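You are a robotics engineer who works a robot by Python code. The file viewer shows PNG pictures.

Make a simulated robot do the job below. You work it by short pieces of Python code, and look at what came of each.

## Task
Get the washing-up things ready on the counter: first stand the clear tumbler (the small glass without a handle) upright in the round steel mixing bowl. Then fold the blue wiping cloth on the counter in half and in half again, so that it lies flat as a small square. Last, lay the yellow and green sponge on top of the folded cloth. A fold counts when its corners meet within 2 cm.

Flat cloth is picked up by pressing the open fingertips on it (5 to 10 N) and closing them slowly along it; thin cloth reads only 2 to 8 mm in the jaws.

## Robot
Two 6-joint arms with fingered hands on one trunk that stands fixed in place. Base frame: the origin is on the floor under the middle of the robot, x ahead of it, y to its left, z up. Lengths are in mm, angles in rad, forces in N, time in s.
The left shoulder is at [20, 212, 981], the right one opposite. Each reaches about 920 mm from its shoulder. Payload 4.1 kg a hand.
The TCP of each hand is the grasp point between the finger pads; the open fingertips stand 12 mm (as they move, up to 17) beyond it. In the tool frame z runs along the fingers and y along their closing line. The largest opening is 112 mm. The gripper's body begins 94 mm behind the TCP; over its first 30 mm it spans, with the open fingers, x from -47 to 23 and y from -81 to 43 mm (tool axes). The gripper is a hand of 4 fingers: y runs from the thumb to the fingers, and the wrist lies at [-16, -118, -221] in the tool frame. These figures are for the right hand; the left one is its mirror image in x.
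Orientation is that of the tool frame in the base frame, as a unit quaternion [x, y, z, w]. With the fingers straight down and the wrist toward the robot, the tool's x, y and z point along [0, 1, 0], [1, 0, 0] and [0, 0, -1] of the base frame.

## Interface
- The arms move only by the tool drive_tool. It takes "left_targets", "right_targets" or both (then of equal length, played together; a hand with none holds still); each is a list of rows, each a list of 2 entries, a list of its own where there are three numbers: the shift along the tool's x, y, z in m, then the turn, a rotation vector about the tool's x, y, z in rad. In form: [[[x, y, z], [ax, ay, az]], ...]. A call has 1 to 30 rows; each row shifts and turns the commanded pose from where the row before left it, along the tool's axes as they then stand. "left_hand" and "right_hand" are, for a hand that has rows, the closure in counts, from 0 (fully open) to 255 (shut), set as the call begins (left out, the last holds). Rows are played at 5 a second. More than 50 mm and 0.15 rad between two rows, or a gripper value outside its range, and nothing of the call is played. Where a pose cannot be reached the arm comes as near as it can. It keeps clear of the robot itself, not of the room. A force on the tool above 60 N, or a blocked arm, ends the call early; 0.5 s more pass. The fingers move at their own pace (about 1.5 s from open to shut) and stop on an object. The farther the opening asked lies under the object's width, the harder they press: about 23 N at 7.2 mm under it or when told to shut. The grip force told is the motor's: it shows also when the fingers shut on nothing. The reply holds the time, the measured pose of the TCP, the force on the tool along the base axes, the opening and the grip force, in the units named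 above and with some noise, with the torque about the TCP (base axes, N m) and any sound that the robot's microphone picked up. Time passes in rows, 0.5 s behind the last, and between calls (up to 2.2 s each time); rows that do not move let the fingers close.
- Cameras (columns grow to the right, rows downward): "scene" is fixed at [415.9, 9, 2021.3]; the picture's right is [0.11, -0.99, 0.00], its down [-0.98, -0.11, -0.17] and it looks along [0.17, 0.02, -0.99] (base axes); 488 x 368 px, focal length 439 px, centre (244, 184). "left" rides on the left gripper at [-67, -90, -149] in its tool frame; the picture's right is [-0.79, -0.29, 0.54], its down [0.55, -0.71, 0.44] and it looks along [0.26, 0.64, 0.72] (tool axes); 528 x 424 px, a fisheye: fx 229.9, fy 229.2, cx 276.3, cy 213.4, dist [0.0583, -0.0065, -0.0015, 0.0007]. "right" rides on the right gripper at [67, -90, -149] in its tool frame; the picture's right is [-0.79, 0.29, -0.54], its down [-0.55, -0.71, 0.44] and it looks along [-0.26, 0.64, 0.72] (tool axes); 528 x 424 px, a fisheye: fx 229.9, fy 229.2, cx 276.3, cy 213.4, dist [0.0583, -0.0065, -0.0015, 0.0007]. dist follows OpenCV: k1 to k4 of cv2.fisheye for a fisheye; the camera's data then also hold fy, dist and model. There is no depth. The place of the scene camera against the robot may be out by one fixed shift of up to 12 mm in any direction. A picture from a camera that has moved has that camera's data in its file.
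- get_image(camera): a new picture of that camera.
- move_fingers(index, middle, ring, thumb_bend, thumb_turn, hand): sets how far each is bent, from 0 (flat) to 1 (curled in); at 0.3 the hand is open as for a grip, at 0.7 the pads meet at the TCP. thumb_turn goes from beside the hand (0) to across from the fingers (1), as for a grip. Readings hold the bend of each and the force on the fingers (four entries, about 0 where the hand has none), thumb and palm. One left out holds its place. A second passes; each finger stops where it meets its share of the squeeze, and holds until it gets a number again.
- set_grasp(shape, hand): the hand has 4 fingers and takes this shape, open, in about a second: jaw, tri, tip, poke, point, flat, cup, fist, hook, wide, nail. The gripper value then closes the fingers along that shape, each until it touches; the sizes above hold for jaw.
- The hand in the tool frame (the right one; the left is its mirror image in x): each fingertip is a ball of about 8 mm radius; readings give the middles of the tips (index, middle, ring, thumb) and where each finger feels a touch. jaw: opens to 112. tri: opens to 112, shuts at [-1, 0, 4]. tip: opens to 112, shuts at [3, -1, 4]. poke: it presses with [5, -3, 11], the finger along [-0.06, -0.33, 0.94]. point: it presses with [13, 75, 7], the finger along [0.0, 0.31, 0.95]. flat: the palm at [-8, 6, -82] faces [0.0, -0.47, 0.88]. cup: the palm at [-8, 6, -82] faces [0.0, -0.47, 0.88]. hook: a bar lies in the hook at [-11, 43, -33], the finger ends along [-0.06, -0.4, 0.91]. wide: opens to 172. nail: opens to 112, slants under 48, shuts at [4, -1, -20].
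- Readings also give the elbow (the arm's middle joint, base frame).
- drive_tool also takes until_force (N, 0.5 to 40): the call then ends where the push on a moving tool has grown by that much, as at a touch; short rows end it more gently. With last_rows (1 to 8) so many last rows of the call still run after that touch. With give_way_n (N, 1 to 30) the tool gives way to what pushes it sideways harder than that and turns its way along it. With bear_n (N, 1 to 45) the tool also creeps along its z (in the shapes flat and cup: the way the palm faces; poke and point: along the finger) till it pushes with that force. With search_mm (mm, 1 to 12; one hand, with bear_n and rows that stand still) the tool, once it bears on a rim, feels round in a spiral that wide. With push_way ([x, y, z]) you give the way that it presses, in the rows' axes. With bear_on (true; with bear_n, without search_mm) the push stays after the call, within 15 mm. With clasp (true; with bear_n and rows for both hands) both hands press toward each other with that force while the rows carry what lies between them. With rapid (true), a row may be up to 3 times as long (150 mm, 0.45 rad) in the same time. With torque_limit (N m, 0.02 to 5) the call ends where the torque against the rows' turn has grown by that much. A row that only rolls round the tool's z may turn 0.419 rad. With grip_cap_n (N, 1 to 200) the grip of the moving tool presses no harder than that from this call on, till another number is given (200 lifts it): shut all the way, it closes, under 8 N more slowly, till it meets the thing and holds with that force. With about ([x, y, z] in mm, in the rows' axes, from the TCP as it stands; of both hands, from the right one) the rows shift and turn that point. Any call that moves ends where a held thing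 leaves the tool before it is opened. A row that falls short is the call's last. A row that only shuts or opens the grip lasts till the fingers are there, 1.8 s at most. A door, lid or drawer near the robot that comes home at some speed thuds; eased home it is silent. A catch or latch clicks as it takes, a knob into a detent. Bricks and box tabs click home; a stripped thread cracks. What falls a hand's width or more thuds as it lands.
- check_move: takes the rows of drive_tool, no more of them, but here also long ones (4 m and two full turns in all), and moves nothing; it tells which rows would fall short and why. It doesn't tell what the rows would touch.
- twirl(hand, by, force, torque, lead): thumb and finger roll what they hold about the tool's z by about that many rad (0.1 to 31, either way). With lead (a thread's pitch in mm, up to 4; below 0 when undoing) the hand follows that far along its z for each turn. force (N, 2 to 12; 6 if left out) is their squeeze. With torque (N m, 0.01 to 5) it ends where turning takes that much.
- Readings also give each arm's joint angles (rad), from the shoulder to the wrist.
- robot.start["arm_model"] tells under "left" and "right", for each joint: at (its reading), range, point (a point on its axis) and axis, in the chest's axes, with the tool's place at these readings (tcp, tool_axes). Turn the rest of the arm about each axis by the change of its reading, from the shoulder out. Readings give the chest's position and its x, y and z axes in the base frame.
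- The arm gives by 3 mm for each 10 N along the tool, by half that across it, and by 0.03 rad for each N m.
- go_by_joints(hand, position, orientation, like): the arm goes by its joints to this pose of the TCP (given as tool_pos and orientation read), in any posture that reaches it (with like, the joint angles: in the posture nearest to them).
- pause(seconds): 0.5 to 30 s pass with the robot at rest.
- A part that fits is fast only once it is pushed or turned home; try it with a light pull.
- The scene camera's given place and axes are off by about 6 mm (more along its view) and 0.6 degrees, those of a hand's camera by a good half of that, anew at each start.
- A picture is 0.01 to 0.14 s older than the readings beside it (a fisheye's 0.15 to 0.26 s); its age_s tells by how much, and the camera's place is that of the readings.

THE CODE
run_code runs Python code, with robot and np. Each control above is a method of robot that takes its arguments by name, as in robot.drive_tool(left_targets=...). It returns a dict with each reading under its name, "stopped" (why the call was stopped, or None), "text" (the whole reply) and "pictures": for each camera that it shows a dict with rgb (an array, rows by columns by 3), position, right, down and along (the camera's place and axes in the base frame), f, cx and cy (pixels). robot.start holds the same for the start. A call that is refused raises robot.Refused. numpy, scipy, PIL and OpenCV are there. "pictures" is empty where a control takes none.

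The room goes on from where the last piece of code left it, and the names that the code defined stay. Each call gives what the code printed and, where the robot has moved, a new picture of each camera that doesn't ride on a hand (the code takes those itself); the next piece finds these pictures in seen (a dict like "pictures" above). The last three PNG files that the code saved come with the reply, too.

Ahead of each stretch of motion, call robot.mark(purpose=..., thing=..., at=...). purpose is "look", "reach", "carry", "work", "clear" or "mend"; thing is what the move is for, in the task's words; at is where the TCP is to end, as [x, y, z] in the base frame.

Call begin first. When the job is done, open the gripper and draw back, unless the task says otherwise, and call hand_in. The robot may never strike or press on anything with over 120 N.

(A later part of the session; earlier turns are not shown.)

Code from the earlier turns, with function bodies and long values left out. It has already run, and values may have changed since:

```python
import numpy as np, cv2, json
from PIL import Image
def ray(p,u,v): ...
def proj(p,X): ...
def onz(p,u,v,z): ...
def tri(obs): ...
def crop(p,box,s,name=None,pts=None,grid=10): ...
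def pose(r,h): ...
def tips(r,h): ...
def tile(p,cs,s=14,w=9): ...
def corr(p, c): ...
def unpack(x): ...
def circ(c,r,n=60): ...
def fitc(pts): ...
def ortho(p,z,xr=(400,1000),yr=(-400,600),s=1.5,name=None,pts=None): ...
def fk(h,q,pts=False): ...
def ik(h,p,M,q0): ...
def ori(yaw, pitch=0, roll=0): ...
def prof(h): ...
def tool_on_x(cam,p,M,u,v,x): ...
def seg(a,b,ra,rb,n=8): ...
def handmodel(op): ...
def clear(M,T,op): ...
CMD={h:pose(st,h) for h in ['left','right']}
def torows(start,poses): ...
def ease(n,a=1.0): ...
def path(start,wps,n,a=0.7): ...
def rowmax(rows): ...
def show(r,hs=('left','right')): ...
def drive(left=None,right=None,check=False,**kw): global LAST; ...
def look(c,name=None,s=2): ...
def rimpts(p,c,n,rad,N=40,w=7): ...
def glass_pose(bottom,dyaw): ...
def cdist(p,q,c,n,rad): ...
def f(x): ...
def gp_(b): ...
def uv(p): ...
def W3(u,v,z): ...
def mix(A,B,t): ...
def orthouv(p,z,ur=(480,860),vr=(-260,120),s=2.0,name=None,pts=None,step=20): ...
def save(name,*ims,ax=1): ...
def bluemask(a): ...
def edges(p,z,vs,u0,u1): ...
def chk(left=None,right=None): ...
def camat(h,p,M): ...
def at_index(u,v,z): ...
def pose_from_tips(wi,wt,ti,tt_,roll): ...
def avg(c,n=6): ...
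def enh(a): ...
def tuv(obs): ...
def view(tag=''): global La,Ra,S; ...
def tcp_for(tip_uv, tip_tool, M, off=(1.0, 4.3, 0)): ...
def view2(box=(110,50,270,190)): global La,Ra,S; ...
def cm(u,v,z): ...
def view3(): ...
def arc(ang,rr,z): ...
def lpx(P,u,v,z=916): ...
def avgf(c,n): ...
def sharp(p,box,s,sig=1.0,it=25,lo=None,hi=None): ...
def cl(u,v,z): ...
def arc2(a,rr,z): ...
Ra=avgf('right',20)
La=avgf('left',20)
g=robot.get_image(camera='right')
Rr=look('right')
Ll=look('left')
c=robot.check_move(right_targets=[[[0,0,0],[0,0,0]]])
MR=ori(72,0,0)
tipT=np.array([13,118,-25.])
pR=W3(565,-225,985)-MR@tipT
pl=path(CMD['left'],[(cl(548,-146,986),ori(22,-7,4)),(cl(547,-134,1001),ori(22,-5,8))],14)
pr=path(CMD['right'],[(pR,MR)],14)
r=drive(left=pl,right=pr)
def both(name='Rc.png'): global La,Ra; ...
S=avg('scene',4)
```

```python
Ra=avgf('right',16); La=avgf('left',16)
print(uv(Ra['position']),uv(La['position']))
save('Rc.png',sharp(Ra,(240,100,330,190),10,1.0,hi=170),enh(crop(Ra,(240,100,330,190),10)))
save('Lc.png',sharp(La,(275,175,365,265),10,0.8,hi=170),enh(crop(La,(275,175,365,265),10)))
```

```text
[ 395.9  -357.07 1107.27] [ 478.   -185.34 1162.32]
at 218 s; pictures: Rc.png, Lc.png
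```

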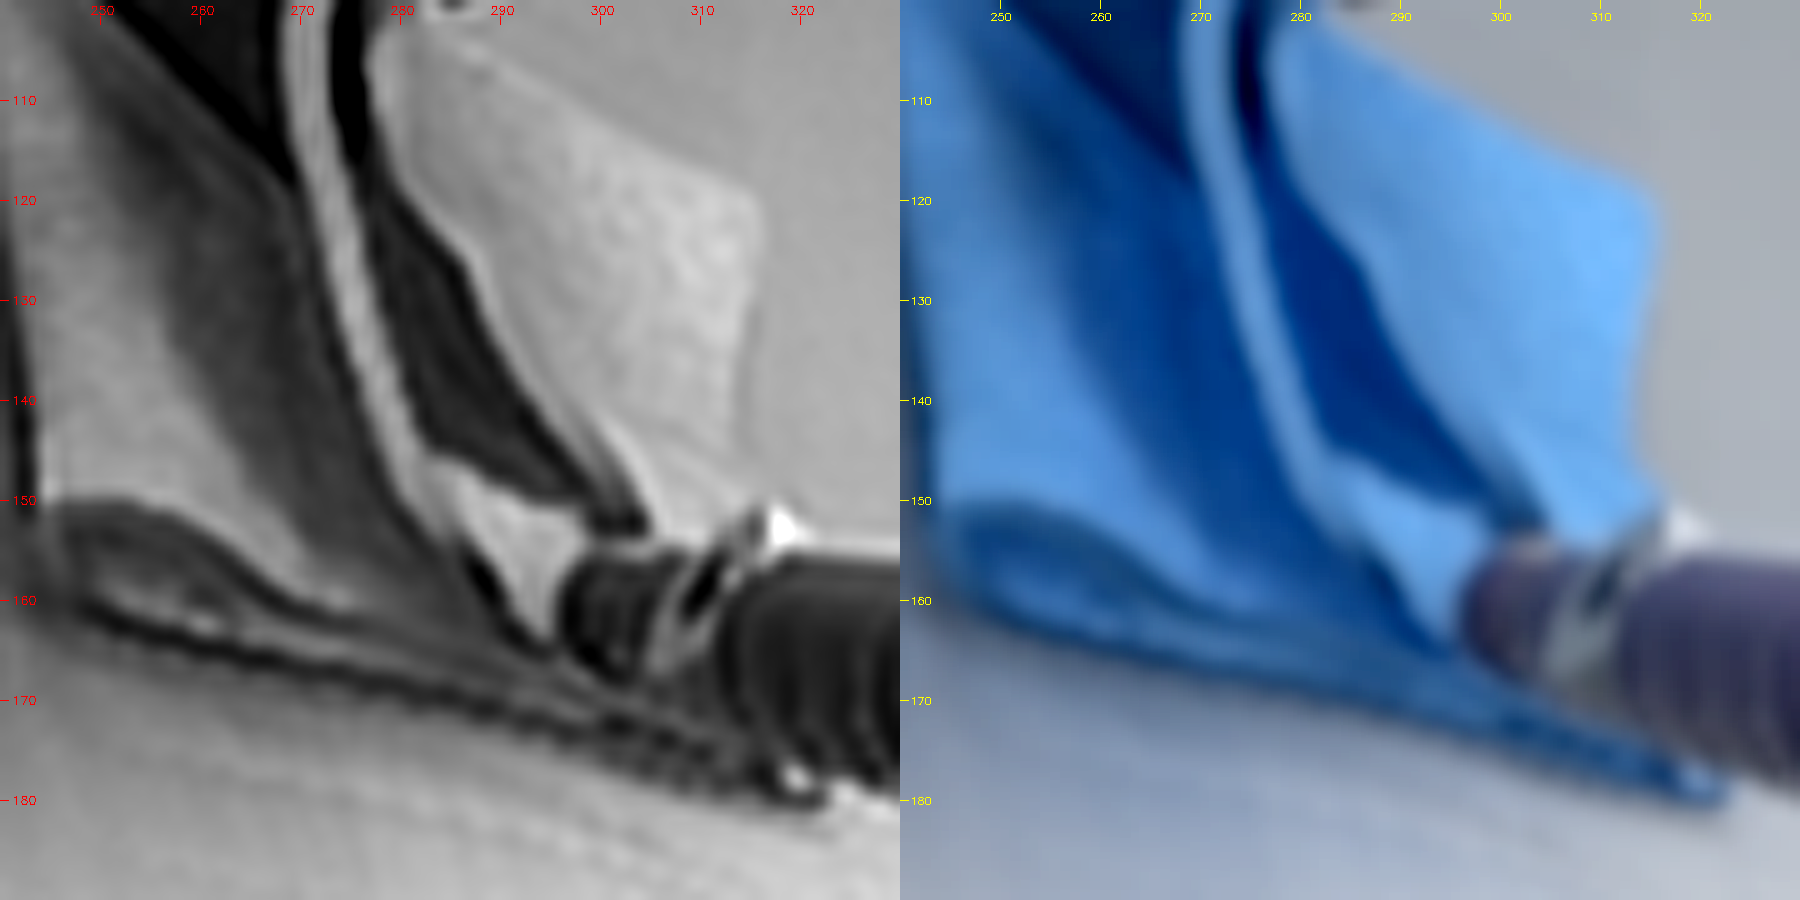

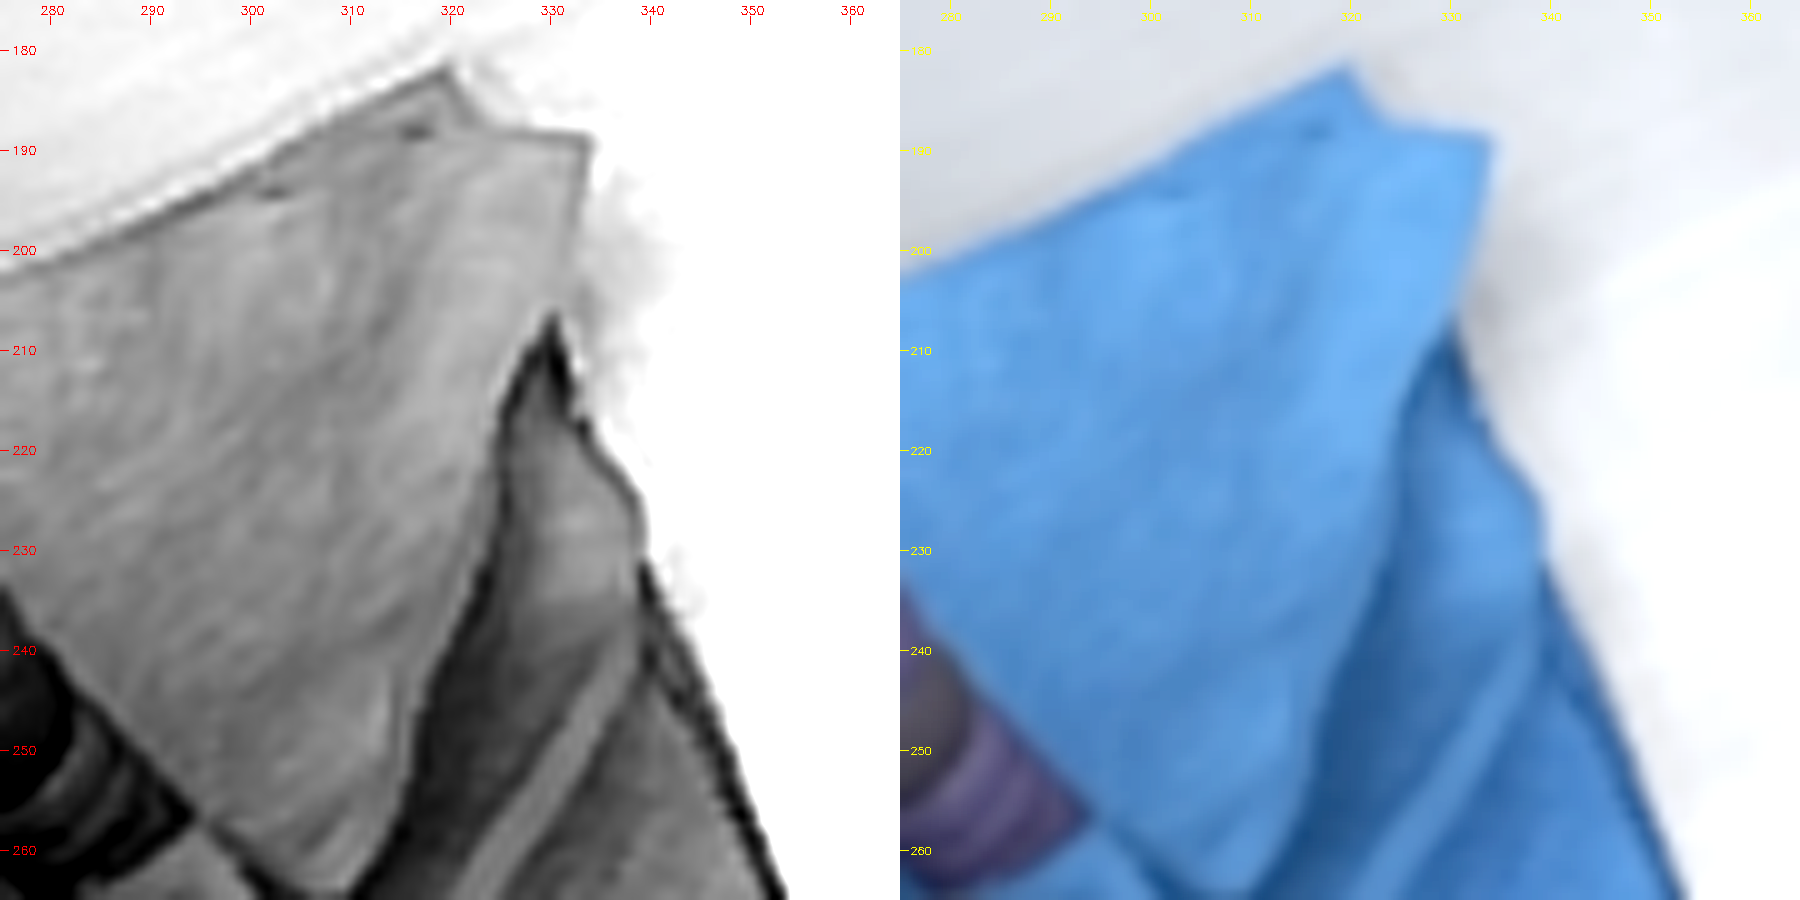

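```python
def epi(pa,x,y,pb,zs=(915,925,935,945,955,965)):
    for z in zs:
        X=onz(pa,x,y,z); print('   z',z,np.round(uv(X)[:2],1),np.round(proj(pb,X),1))
for nm,q in dict(rimend=(283.5,152),low=(294,164),trtop=(284,146),trr=(298,151),rim1=(277,135),rim2=(273,120),l4=(304,152),lnose=(244,155),A=(322,180)).items():
    print(nm); epi(Ra,*q,La,zs=(915,925,935,945,955,970))
print('scene P',uv(onz(S,*proj(S,W3(590,-196,920)),935)),'D',uv(onz(S,*proj(S,W3(629,-211,920)),935)))
print('D',tuv([(S,*proj(S,W3(629,-211,920))),(La,334.5,188.5)]),'P',tuv([(S,*proj(S,W3(590,-196.5,920))),(La,338.5,225)]))
```

```text
rimend
   z 915 [ 596.1 -161.5] [313.5 236.9]
   z 925 [ 585.7 -171.7] [322.7 237.4]
   z 935 [ 575.3 -181.9] [332.9 237.9]
   z 945 [ 564.9 -192.1] [344.3 238.4]
   z 955 [ 554.4 -202.2] [357.1 239. ]
   z 970 [ 538.8 -217.5] [379.4 239.8]
low
   z 915 [ 609. -181.] [323.9 220.9]
   z 925 [ 597.9 -190.2] [332.9 221.3]
   z 935 [ 586.8 -199.3] [342.9 221.8]
   z 945 [ 575.8 -208.5] [354.  222.3]
   z 955 [ 564.7 -217.6] [366.5 222.8]
   z 970 [ 548.  -231.4] [388.  223.7]
trtop
   z 915 [ 601.2 -148.7] [302.5 238.1]
   z 925 [ 590.6 -159.6] [311.5 238.6]
   z 935 [ 579.9 -170.4] [321.6 239.1]
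   z 945 [ 569.2 -181.2] [332.9 239.7]
   z 955 [ 558.5 -192.1] [345.7 240.3]
   z 970 [ 542.5 -208.3] [368.  241.2]
trr
   z 915 [ 627.8 -152.2] [297.6 219.5]
   z 925 [ 615.7 -162.9] [306.2 219.9]
   z 935 [ 603.7 -173.5] [315.8 220.4]
   z 945 [ 591.6 -184.2] [326.7 220.9]
   z 955 [ 579.5 -194.8] [338.9 221.4]
   z 970 [ 561.4 -210.8] [360.5 222.4]
rim1
   z 915 [ 594.5 -128.1] [289.2 250.2]
   z 925 [ 584.2 -140. ] [298.2 250.8]
   z 935 [ 573.9 -151.9] [308.3 251.4]
   z 945 [ 563.5 -163.9] [319.7 252. ]
   z 955 [ 553.2 -175.8] [332.5 252.7]
   z 970 [ 537.7 -193.6] [355.2 253.7]
rim2
   z 915 [596.9 -93.9] [264.4 260.1]
   z 925 [ 586.5 -107.6] [272.9 260.8]
   z 935 [ 576.  -121.3] [282.6 261.6]
   z 945 [ 565.6 -135. ] [293.7 262.4]
   z 955 [ 555.1 -148.7] [306.3 263.2]
   z 970 [ 539.4 -169.2] [328.8 264.5]
l4
   z 915 [ 641.  -151.1] [293.4 211.9]
   z 925 [ 628.2 -161.8] [301.8 212.3]
   z 935 [ 615.5 -172.5] [311.2 212.7]
   z 945 [ 602.7 -183.2] [321.8 213.2]
   z 955 [ 590.  -193.9] [333.8 213.7]
   z 970 [ 570.9 -210. ] [354.9 214.6]
lnose
   z 915 [ 527.3 -181.2] [353.6 281.9]
   z 925 [ 520.5 -190.3] [363.7 282.2]
   z 935 [ 513.7 -199.5] [374.8 282.6]
   z 945 [ 506.8 -208.6] [387.  282.8]
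   z 955 [ 500.  -217.8] [400.4 282.9]
   z 970 [ 489.7 -231.5] [423.1 282.8]
A
   z 915 [ 658.5 -202.2] [323. 184.]
   z 925 [ 644.8 -210.2] [331.2 184.3]
   z 935 [ 631.2 -218.3] [340.4 184.6]
   z 945 [ 617.5 -226.3] [350.6 185.1]
   z 955 [ 603.9 -234.4] [362.1 185.6]
   z 970 [ 583.4 -246.5] [382.1 186.7]
scene P [ 587.31 -195.01  935.  ] D [ 625.79 -209.81  935.  ]
D (array([ 623.7, -209. ,  944.7]), [array([-0.,  0.]), array([ 0.1, -0. ])]) P (array([ 588. , -194.7,  930.7]), [array([-0.4,  0.1]), array([ 0.8, -0.6])])
at 218 s; pictures: none, as the robot has not moved
```

```python
pR0,MR0=pose(r,'right')
def onx(p,x,y,xt):
    d=MR0.T@ray(p,x,y); o=MR0.T@(p['position']-pR0); return np.round(o+d*(xt-o[0])/d[0],1)
for nm,q,xt in (('tip',(301,161),16.6),('pipdisc',(309,159),22),('mcp',(337,165),22)): print(nm,onx(Ra,*q,xt))
full=np.array(Image.fromarray(enh(La['rgb'])).resize((1056,848),Image.LANCZOS)); Image.fromarray(full).save('Lc.png')
Image.fromarray(enh(crop(Ra,(280,120,528,424),3))).save('Rc.png')
Image.fromarray(crop(S,(260,150,370,240),9,pts=tips(r,'right'))).save('So.png')
```

```text
tip [ 16.6 110.2 -16.1]
pipdisc [ 22.   74.5 -46.8]
mcp [ 22.   23.  -88.3]
at 218 s; pictures: Lc.png, Rc.png, So.png
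```

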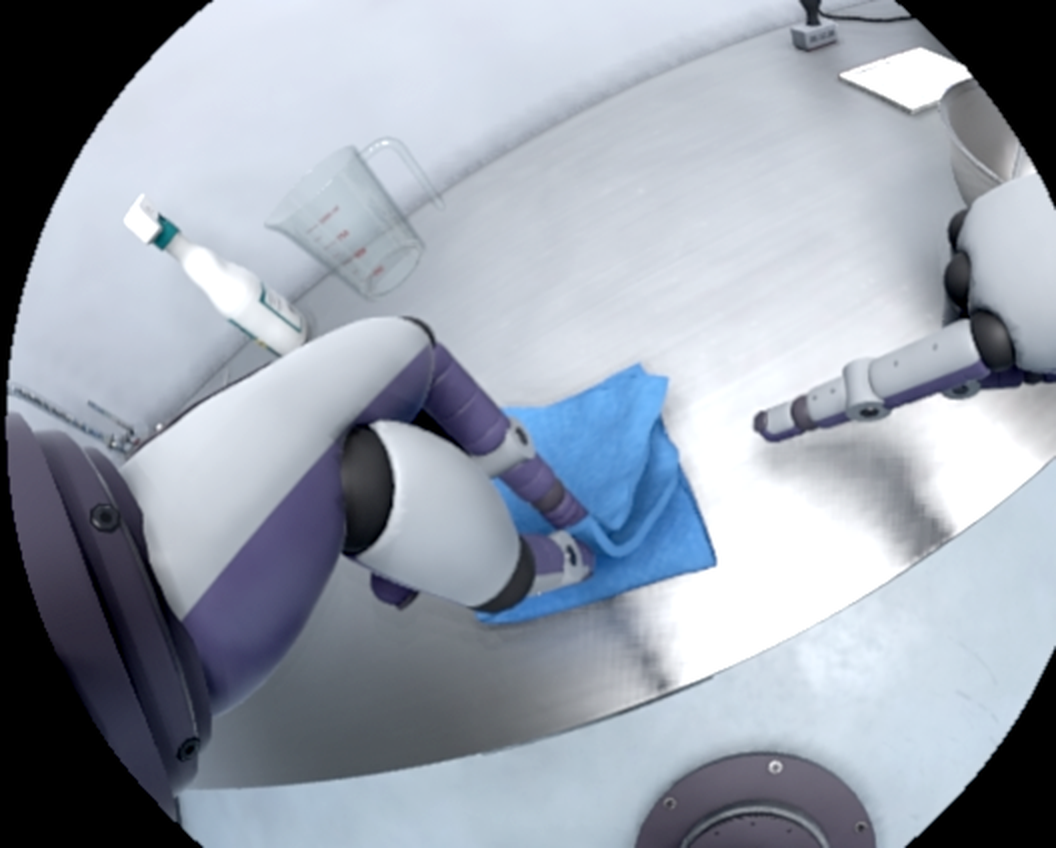

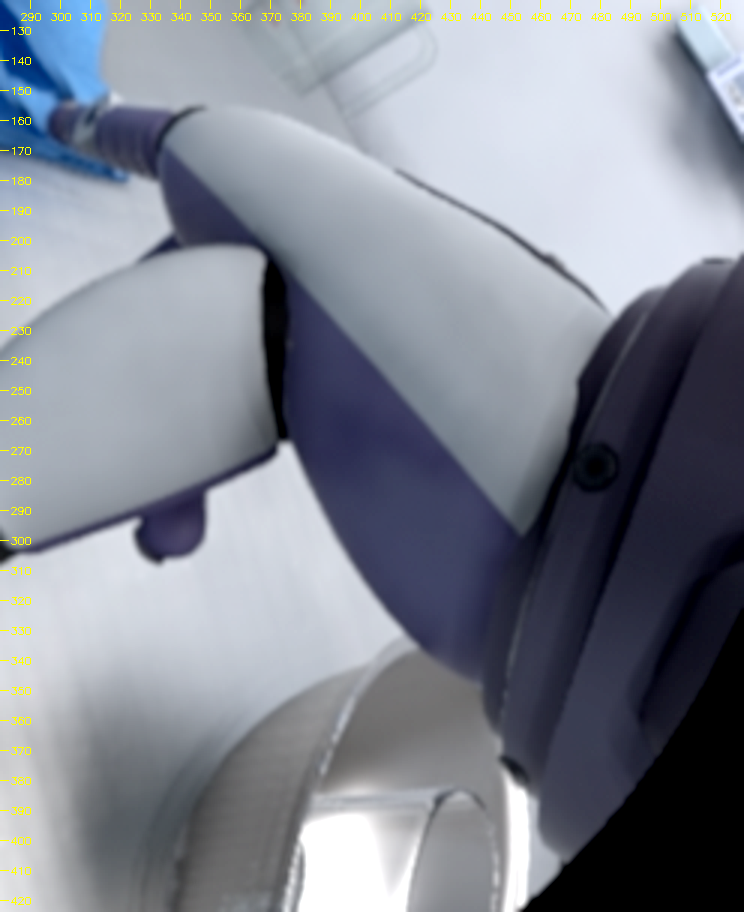

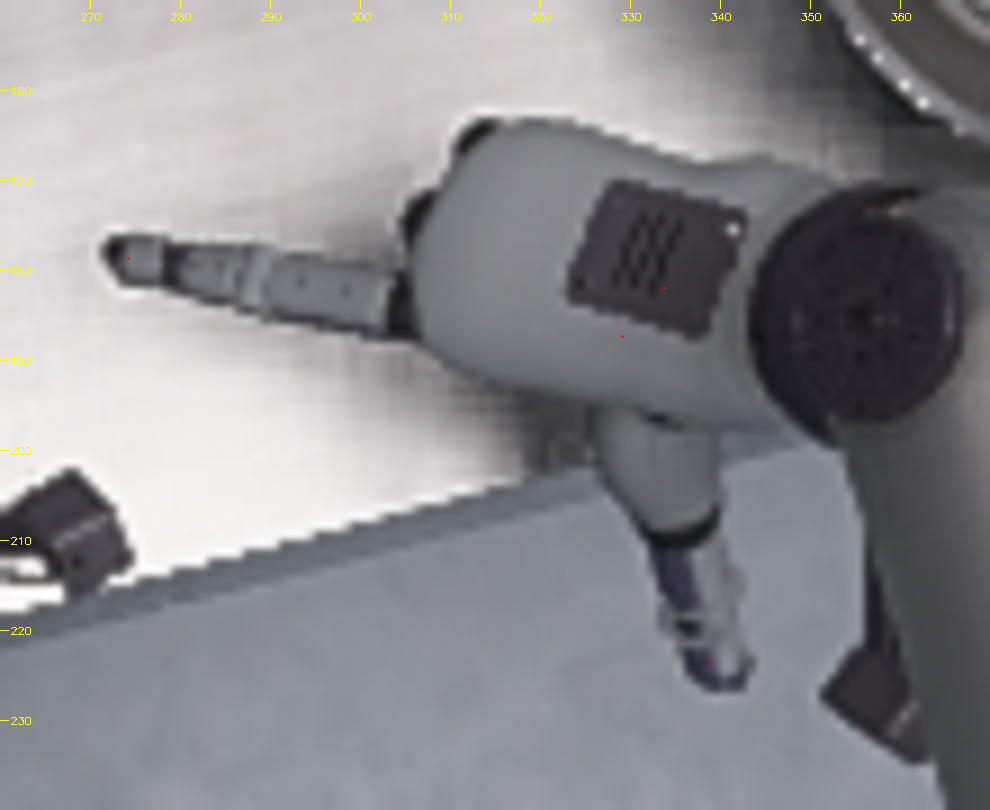

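```python
tipT=np.array([16.7,105.5,-25.5])
def rt(u,v,z,h=72,p=3,ro=-12):
    M=ori(h,p,ro); return (W3(u,v,z)-M@tipT+np.array([-0.3,-1.1,3.3]),M)
wps=[rt(548,-203,950),rt(560,-179,935),rt(574,-161,932)]
robot.mark(purpose='mend',thing='blue wiping cloth',at=[float(x) for x in wps[-1][0]])
pr=path(CMD['right'],wps,13)
r=drive(right=pr,check=True)
for t in [rt(610,-160,932),rt(640,-172,932,68),rt(665,-192,932,63),rt(684,-215,936,58)]:
    ps=path(CMD['right'],[wps[-1],t],12); print(robot.check_move(right_targets=torows(CMD['right'],ps))['text'][:260])
```

```text
right rows 13 max [12.92  0.04]
every row is in reach
right fingertips at the last pose, as now bent (base frame): [[592.0, 37.0, 930.0], [584.0, -96.0, 943.0], [598.0, -106.0, 943.0], [499.0, -129.0, 922.0]]
every row is in reach
right fingertips at the last pose, as now bent (base frame): [[625.0, 50.0, 930.0], [618.0, -83.0, 943.0], [632.0, -93.0, 943.0], [533.0, -116.0, 922.0]]
every row is in reach
right fingertips at the last pose, as now bent (base frame): [[658.0, 49.0, 930.0], [641.0, -83.0, 943.0], [654.0, -93.0, 942.0], [554.0, -110.0, 921.0]]
every row is in reach
right fingertips at the last pose, as now bent (base frame): [[688.0, 39.0, 930.0], [660.0, -91.0, 943.0], [672.0, -103.0, 942.0], [570.0, -110.0, 921.0]]
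every row is in reach
right fingertips at the last pose, as now bent (base frame): [[713.0, 24.0, 934.0], [674.0, -103.0, 947.0], [685.0, -116.0, 947.0], [583.0, -115.0, 926.0]]
at 218 s; pictures: scene
```

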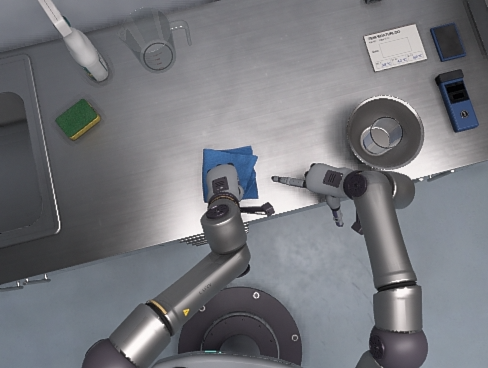

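```python
r=drive(right=pr)
print(uv(tips(r,'right')))
both()
S=avg('scene',4); save('So.png',orthouv(S,920,(480,720),(-260,-20),4),enh(orthouv(La,916,(480,720),(-260,-20),4)))
```

```text
right rows 13 max [12.92  0.04]
t 221.6 stopped None
right pos [573.8, -64.5, 898.5] cmd [573.  -64.5 901.4] angerr 0.44 F [-0.1, 0.3, 0.4] T [0.01, -0.03, 0.02] w 185.5 grip 0.1 ff [0.0, 0.1, 0.1, 0.1, 0.0, 0.0]
    tips [[17.2, 109.4, -32.3], [-11.1, -24.0, -50.2], [-26.4, -26.7, -57.5], [80.0, -80.1, -37.0]] bend [0.0, 1.0, 1.0, 0.02, 0.49] q [-0.183, 0.871, 0.0, 1.093, 0.408, 1.103, -1.197]
   right joints allow a turn about the tool's z of [0.698, -0.524]
[[ 576.26 -159.54  939.42]
 [ 520.89 -285.36  943.97]
 [ 532.31 -297.59  947.78]
 [ 413.62 -275.15  946.96]]
at 226 s; pictures: scene, Rc.png, So.png
```

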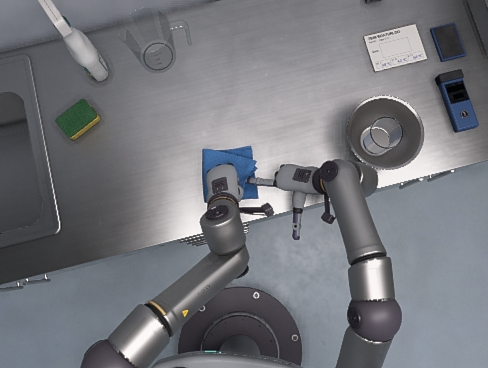

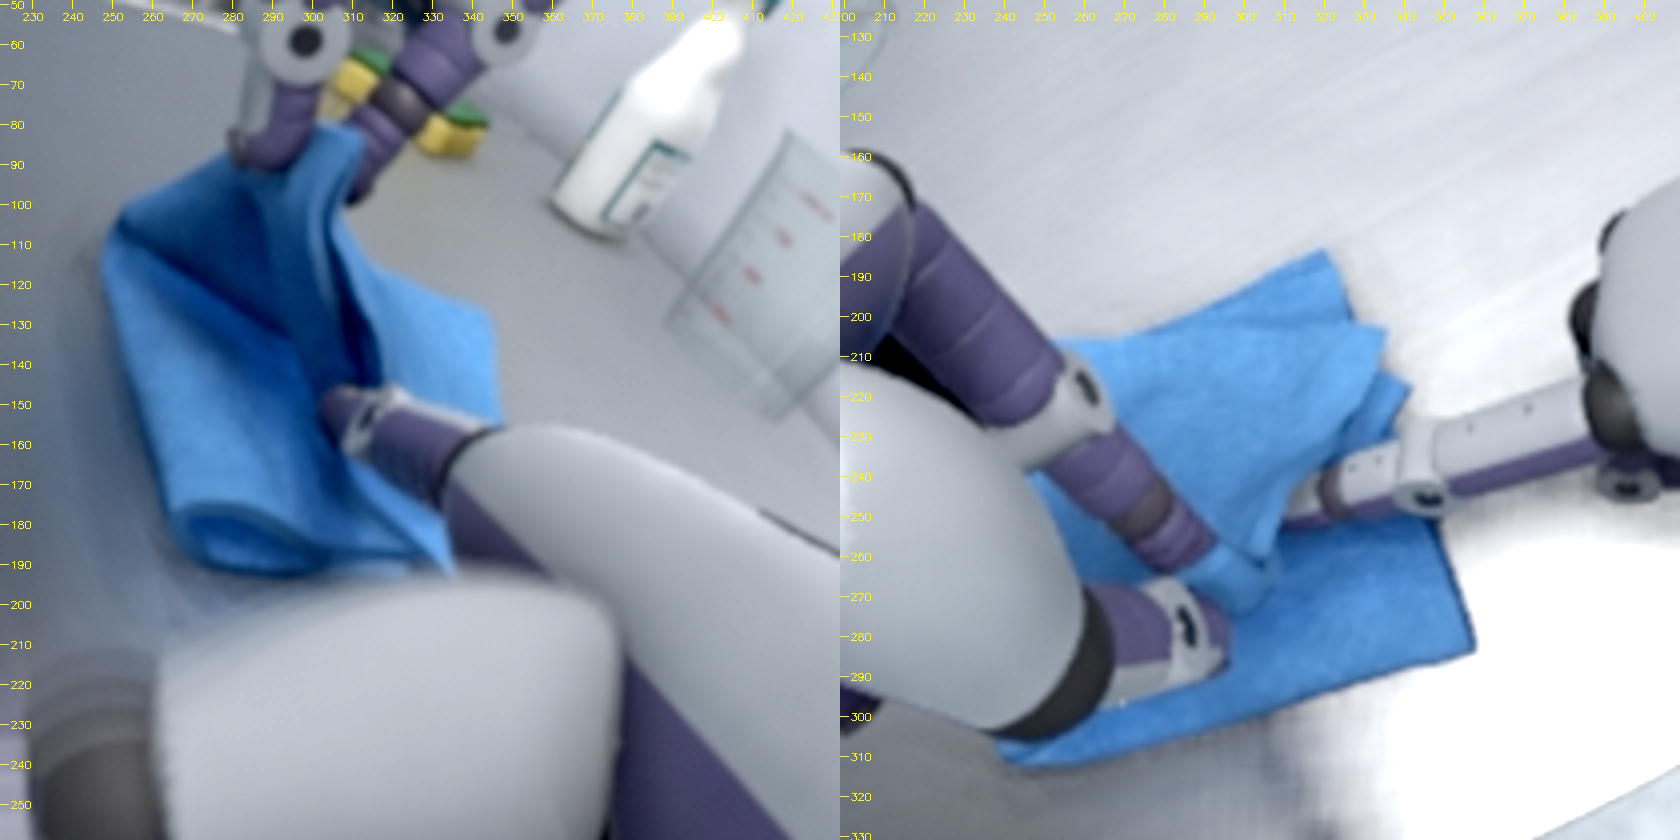

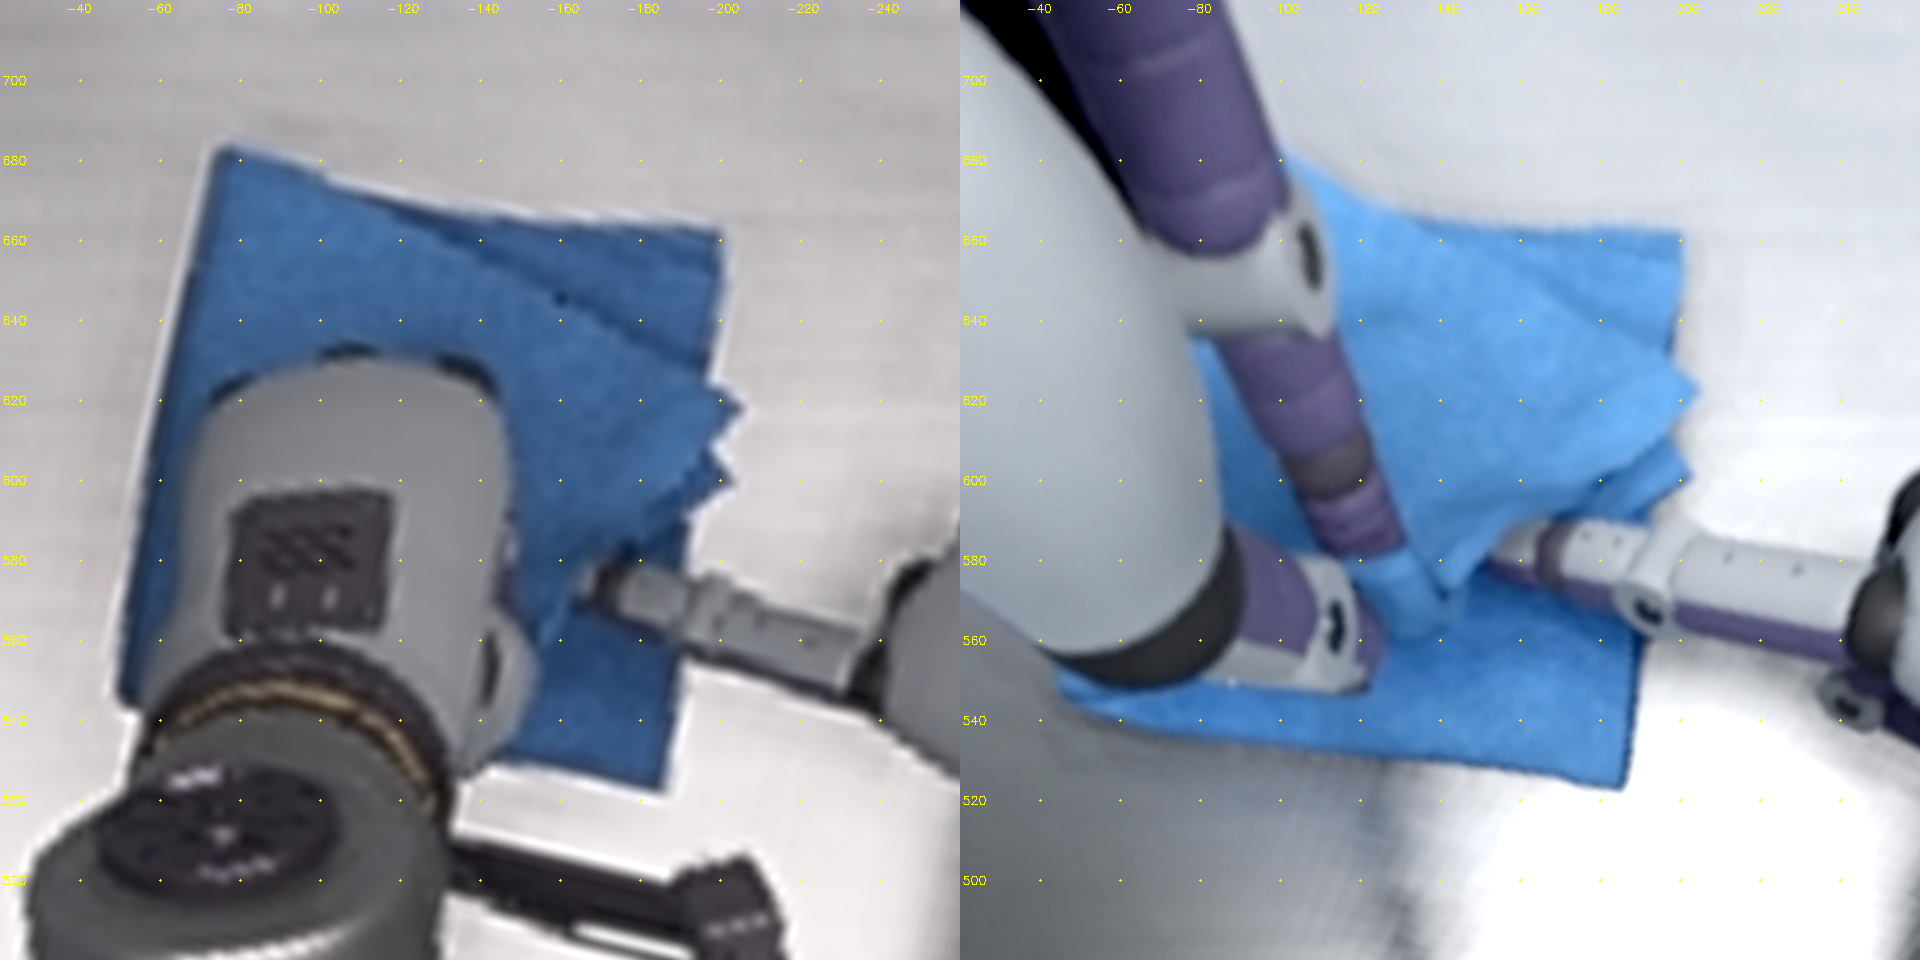

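```python
Ra=avgf('right',10); La=avgf('left',10); S=avgf('scene',10)
save('Rc.png',enh(crop(Ra,(250,90,370,210),8)),enh(crop(La,(265,170,385,290),8)))
for nm,s,l in (('D',(618,-205.5),(335.5,203.5)),('C',(599.5,-203),(341.5,218)),('A',(662,-200.5),(320.5,184.5))):
    print(nm,tuv([(S,*proj(S,W3(*s,920))),(La,*l)]))
c=robot.check_move(right_targets=[[[0,0,0],[0,0,0]]]); print(c['text'])
```

```text
D (array([ 616.7, -204.4,  926.2]), [array([-0.2,  0.1]), array([ 0.5, -0.3])])
C (array([ 599.7, -202.6,  918.7]), [array([-0.2,  0. ]), array([ 0.4, -0.2])])
A (array([ 664.6, -200.9,  909.1]), [array([-0.1,  0. ]), array([ 0.2, -0.1])])
every row is in reach
right fingertips at the last pose, as now bent (base frame): [[595.0, 40.0, 938.0], [584.0, -96.0, 943.0], [600.0, -104.0, 947.0], [463.0, -97.0, 991.0]]
at 226 s; pictures: scene, Rc.png
```

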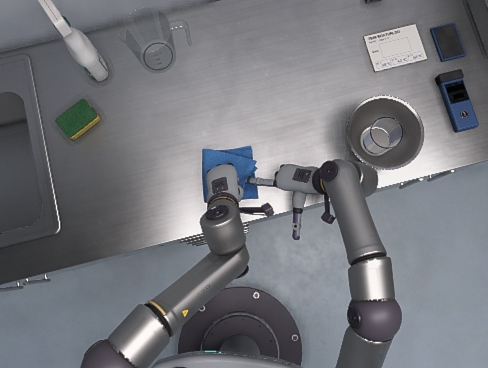

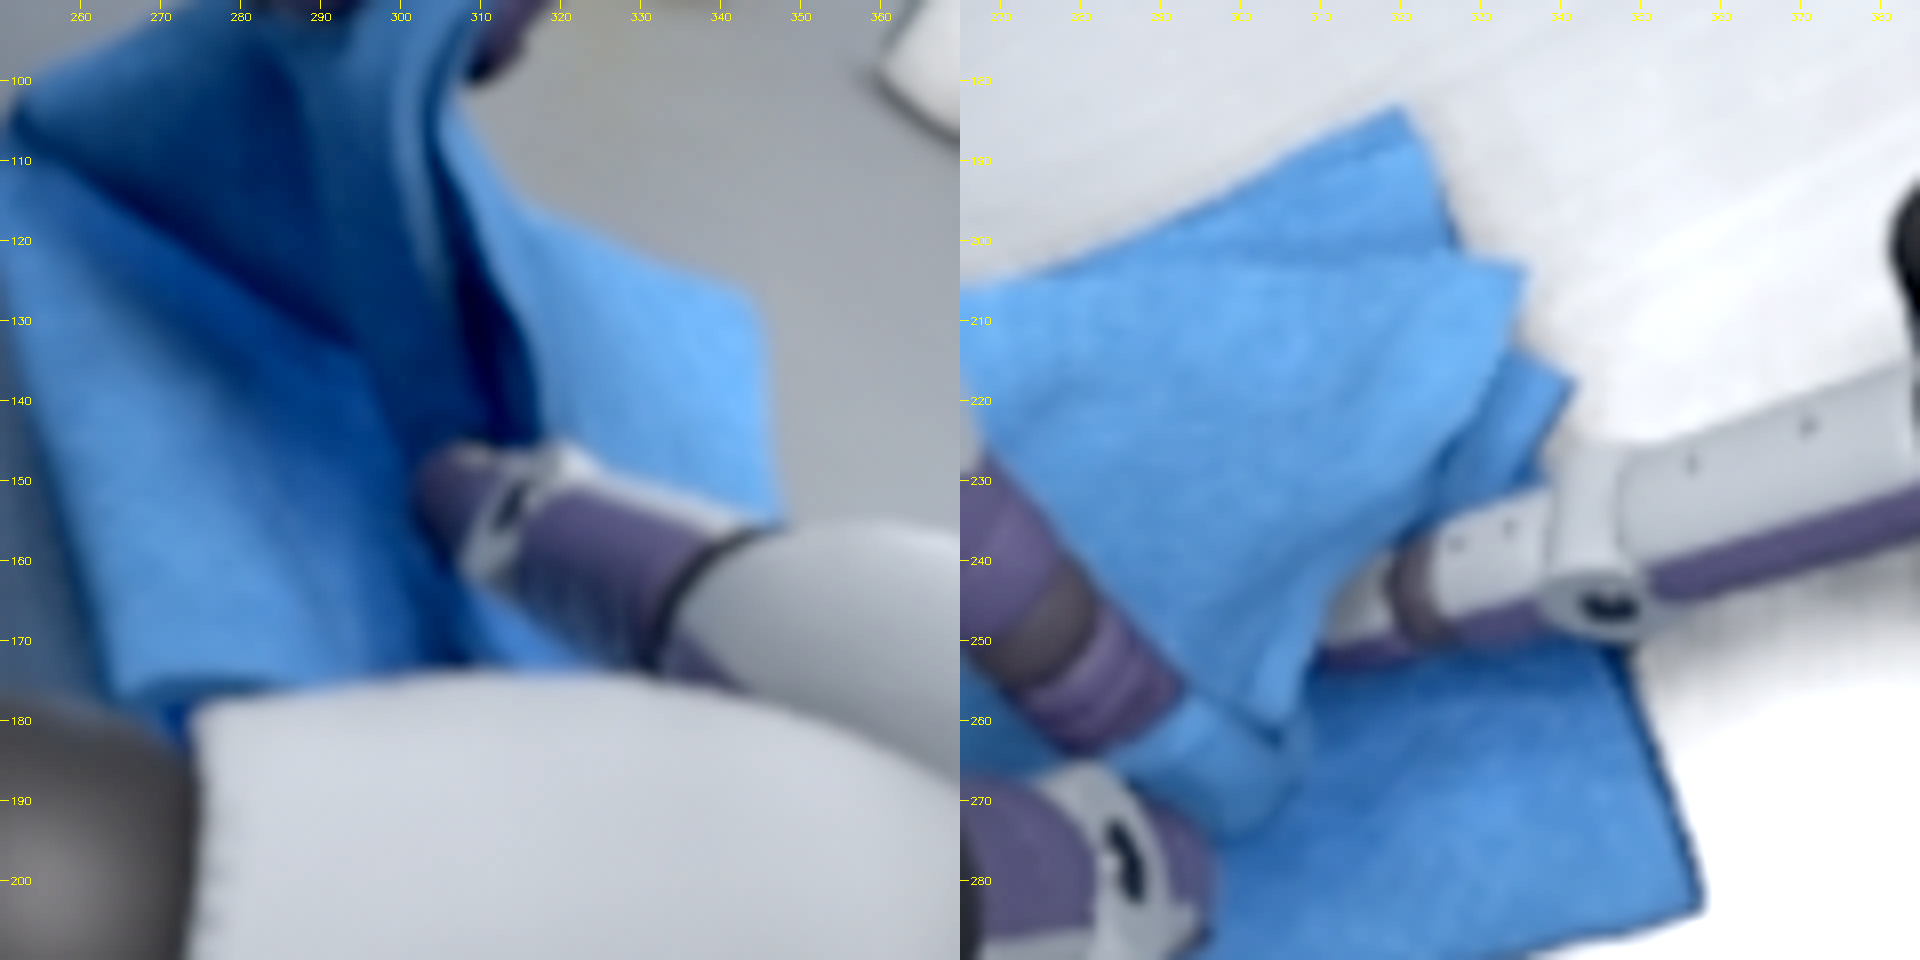

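```python
tipT=np.array([17.2,109.4,-32.3])
def rt(u,v,z,h=72,p=1,ro=-12):
    M=ori(h,p,ro); return (W3(u,v,z)-M@tipT+np.array([-0.6,-0.3,2.9]),M)
wps=[rt(561,-165,937,74),rt(556,-150,935,77),rt(564,-139,934.5,78),rt(586,-142,934.5,77)]
robot.mark(purpose='mend',thing='blue wiping cloth',at=[float(x) for x in wps[-1][0]])
pr=path(CMD['right'],wps,12)
c=drive(right=pr,check=True)
if 'every row' in c['text']:
    r=drive(right=pr)
    print(uv(tips(r,'right')))
    both()
    S=avg('scene',4); save('So.png',orthouv(S,920,(480,720),(-260,-20),4),enh(orthouv(La,916,(480,720),(-260,-20),4)))
```

```text
right rows 12 max [8.4  0.03]
every row is in reach
right fingertips at the last pose, as now bent (base frame): [[598.0, 60.0, 934.0], [599.0, -77.0, 943.0], [615.0, -83.0, 947.0], [479.0, -87.0, 992.0]]
right rows 12 max [8.4  0.03]
t 228.4 stopped None
right pos [584.0, -47.2, 895.1] cmd [584.7 -47.8 900.3] angerr 0.47 F [0.6, -0.9, 0.6] T [-0.01, -0.01, 0.01] w 185.5 grip 0.1 ff [0.0, 0.1, 0.0, 0.1, 0.1, 0.0]
    tips [[17.2, 109.4, -32.3], [-11.1, -24.0, -50.2], [-26.4, -26.7, -57.5], [117.3, -50.7, -98.0]] bend [0.0, 1.0, 1.0, 0.01, 0.0] q [-0.22, 0.974, 0.0, 0.908, 0.36, 1.236, -1.173]
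   right joints allow a turn about the tool's z of [0.873, -0.349]
[[ 584.28 -140.84  931.94]
 [ 540.23 -270.78  941.49]
 [ 552.76 -281.85  945.37]
 [ 427.51 -233.22 1014.75]]
at 228 s; pictures: scene, Rc.png, So.png
```

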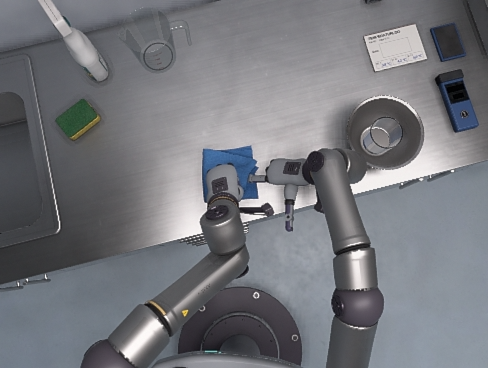

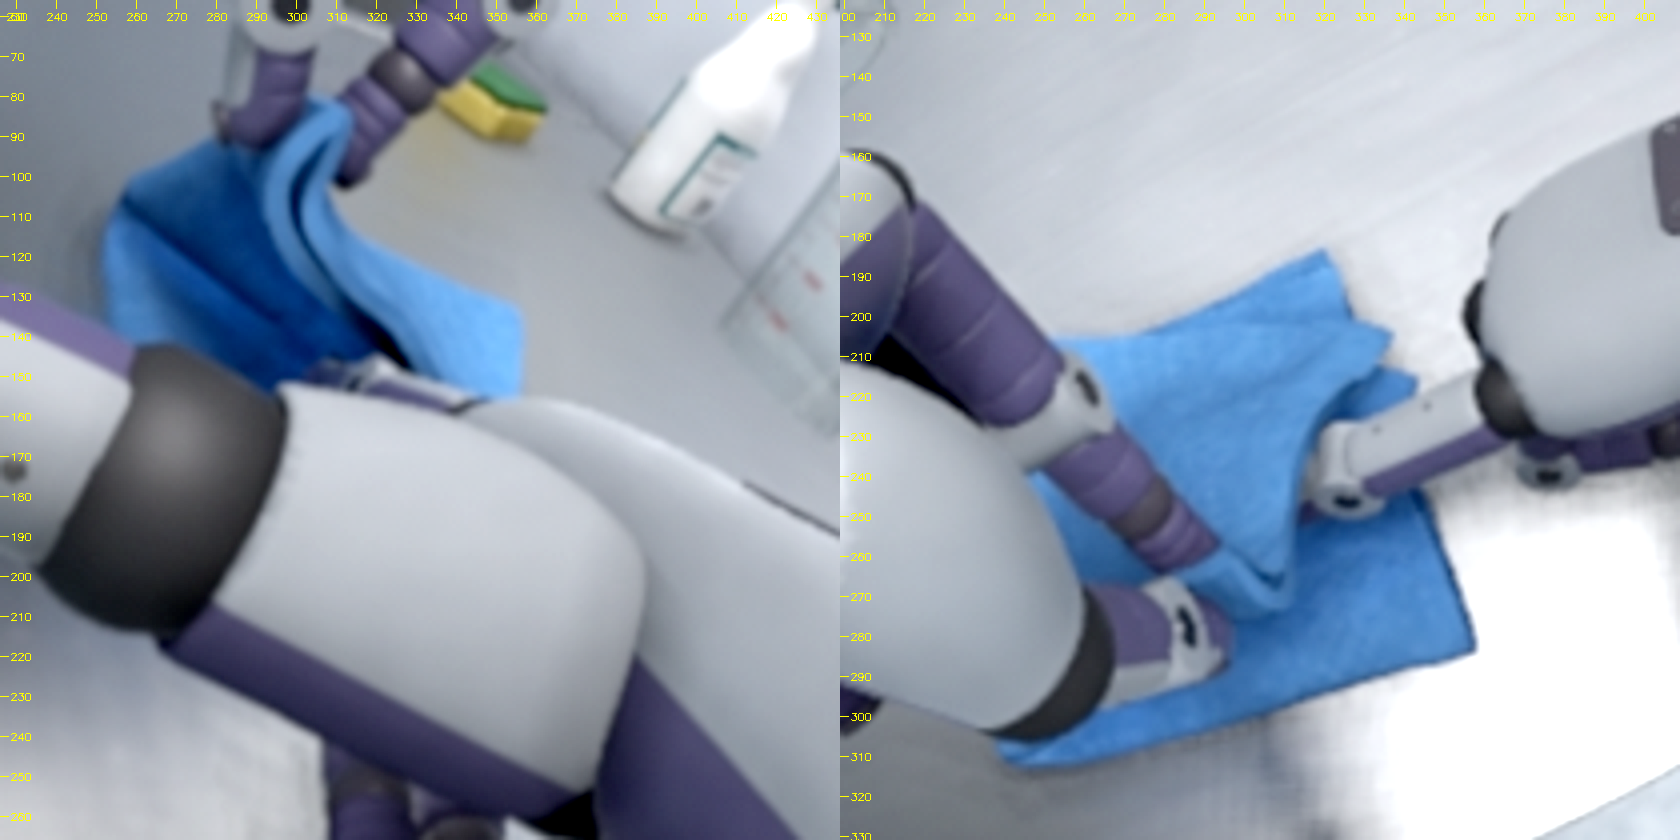

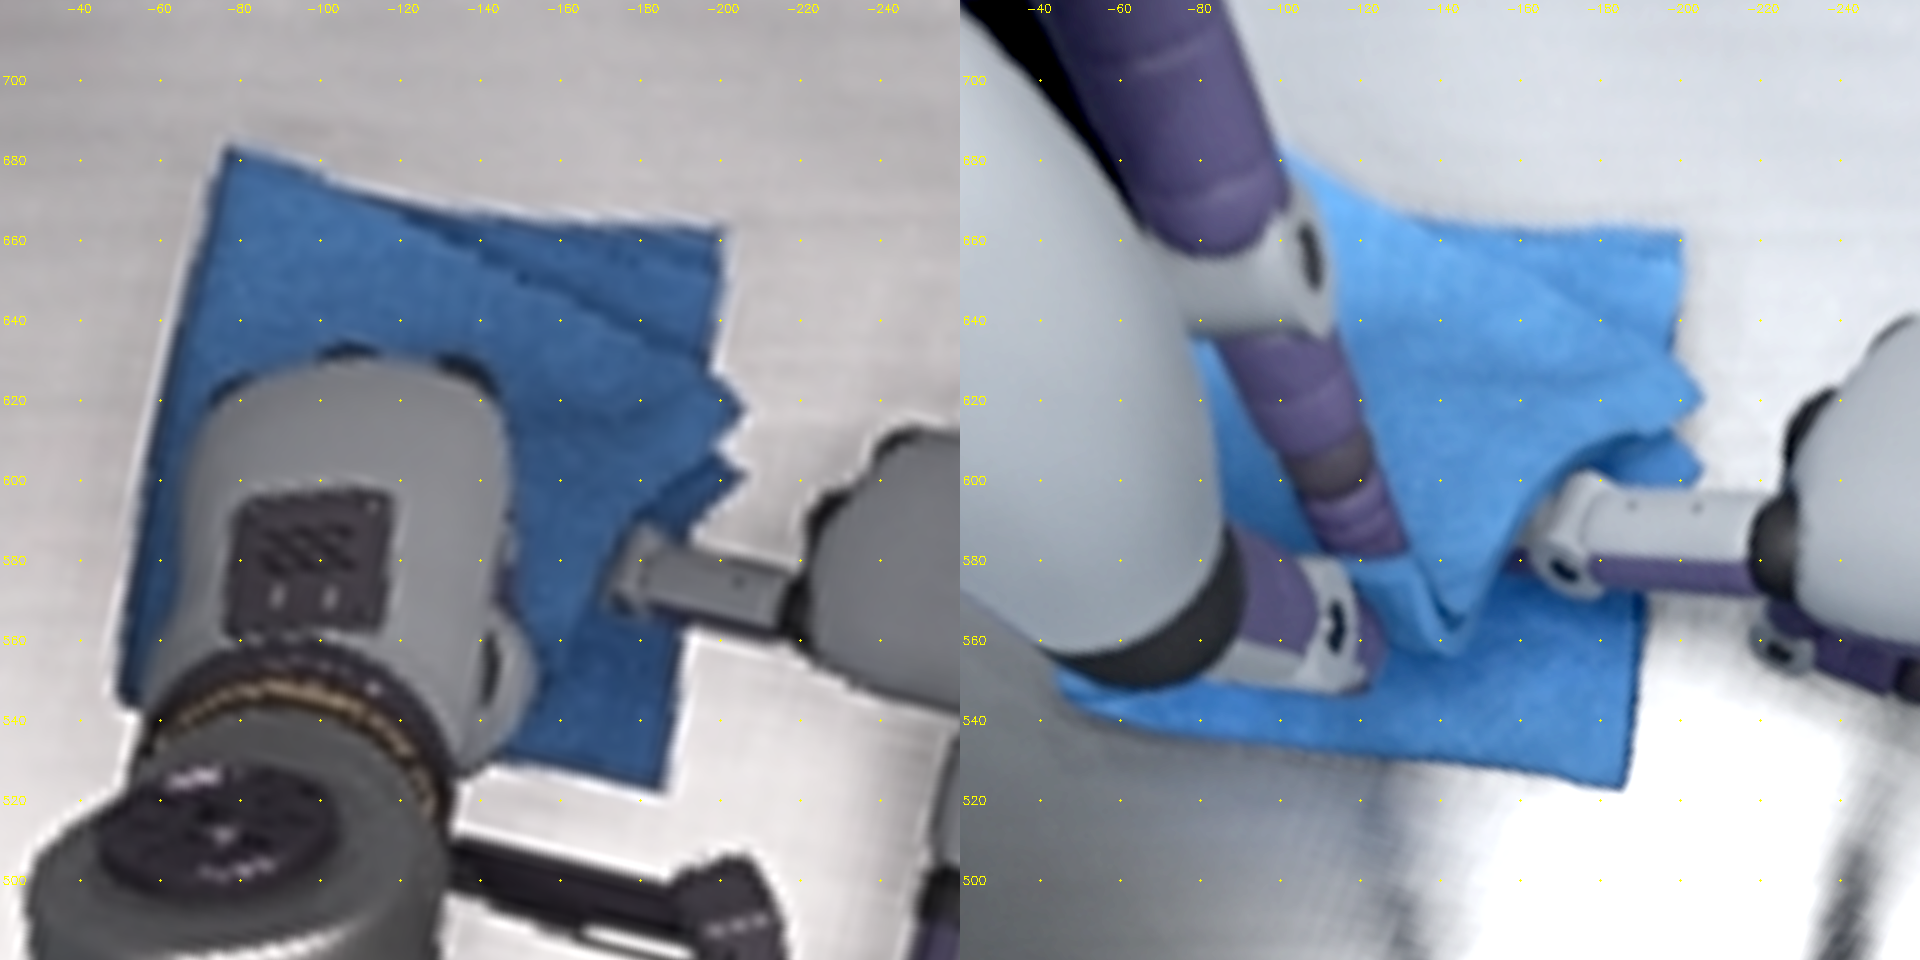

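```python
wps=[rt(612,-145,936,73),rt(636,-153,936,68)]
robot.mark(purpose='mend',thing='blue wiping cloth',at=[float(x) for x in wps[-1][0]])
pr=path(CMD['right'],wps,12)
pl=path(CMD['left'],[(cl(550,-142,991),ori(22,-4,10)),(cl(552,-150,977),ori(22,-3,12))],12)
c=drive(left=pl,right=pr,check=True)
if 'every row' in c['text']:
    r=drive(left=pl,right=pr)
    print(uv(tips(r,'right')))
    both()
    S=avg('scene',4); save('So.png',orthouv(S,920,(480,720),(-260,-20),4),enh(orthouv(La,916,(480,720),(-260,-20),4)))
```

```text
left rows 12 max [3.39 0.01]
right rows 12 max [4.14 0.02]
every row is in reach
left fingertips at the last pose, as now bent (base frame): [[576.0, 37.0, 971.0], [546.0, 56.0, 1026.0], [536.0, 71.0, 1032.0], [558.0, 36.0, 971.0]]
right fingertips at the last pose, as now bent (base frame): [[648.0, 67.0, 935.0], [628.0, -68.0, 944.0], [643.0, -78.0, 948.0], [510.0, -52.0, 1018.0]]
left rows 12 max [3.39 0.01]
right rows 12 max [4.14 0.02]
t 231.2 stopped None
left pos [570.5, 42.6, 975.4] cmd [571.4  42.8 975. ] angerr 0.47 F [0.2, 0.3, 0.5] T [-0.01, 0.02, 0.03] w 0.0 grip 9.9 ff [0.0, 0.0, 0.0, 0.0, 0.0, 0.1]
    tips [[-5.3, 3.2, 5.0], [10.5, -20.0, -52.9], [27.6, -23.9, -62.5], [0.1, -14.0, 4.8]] bend [0.7, 1.0, 1.0, 0.7, 1.0] q [-0.517, 0.548, 0.0, 1.874, -1.176, 0.672, 1.808]
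right pos [617.5, -37.7, 898.2] cmd [618.7 -38.  901.8] angerr 0.58 F [-0.2, 0.0, -0.2] T [-0.01, 0.0, -0.01] w 185.5 grip 0.0 ff [0.1, 0.0, 0.1, 0.1, 0.1, 0.0]
    tips [[16.2, 109.1, -31.1], [-11.1, -24.0, -50.2], [-26.4, -26.7, -57.5], [117.3, -50.7, -98.0]] bend [0.0, 1.0, 1.0, 0.01, 0.0] q [-0.227, 1.03, 0.0, 0.785, 0.337, 1.196, -1.019]
   left joints allow a turn about the tool's z of [0.524, -1.571]
   right joints allow a turn about the tool's z of [0.698, -0.175]
[[ 633.82 -152.48  933.88]
 [ 569.88 -273.41  944.54]
 [ 580.55 -286.29  948.42]
 [ 464.19 -219.03 1017.73]]
at 231 s; pictures: scene, Rc.png, So.png
```

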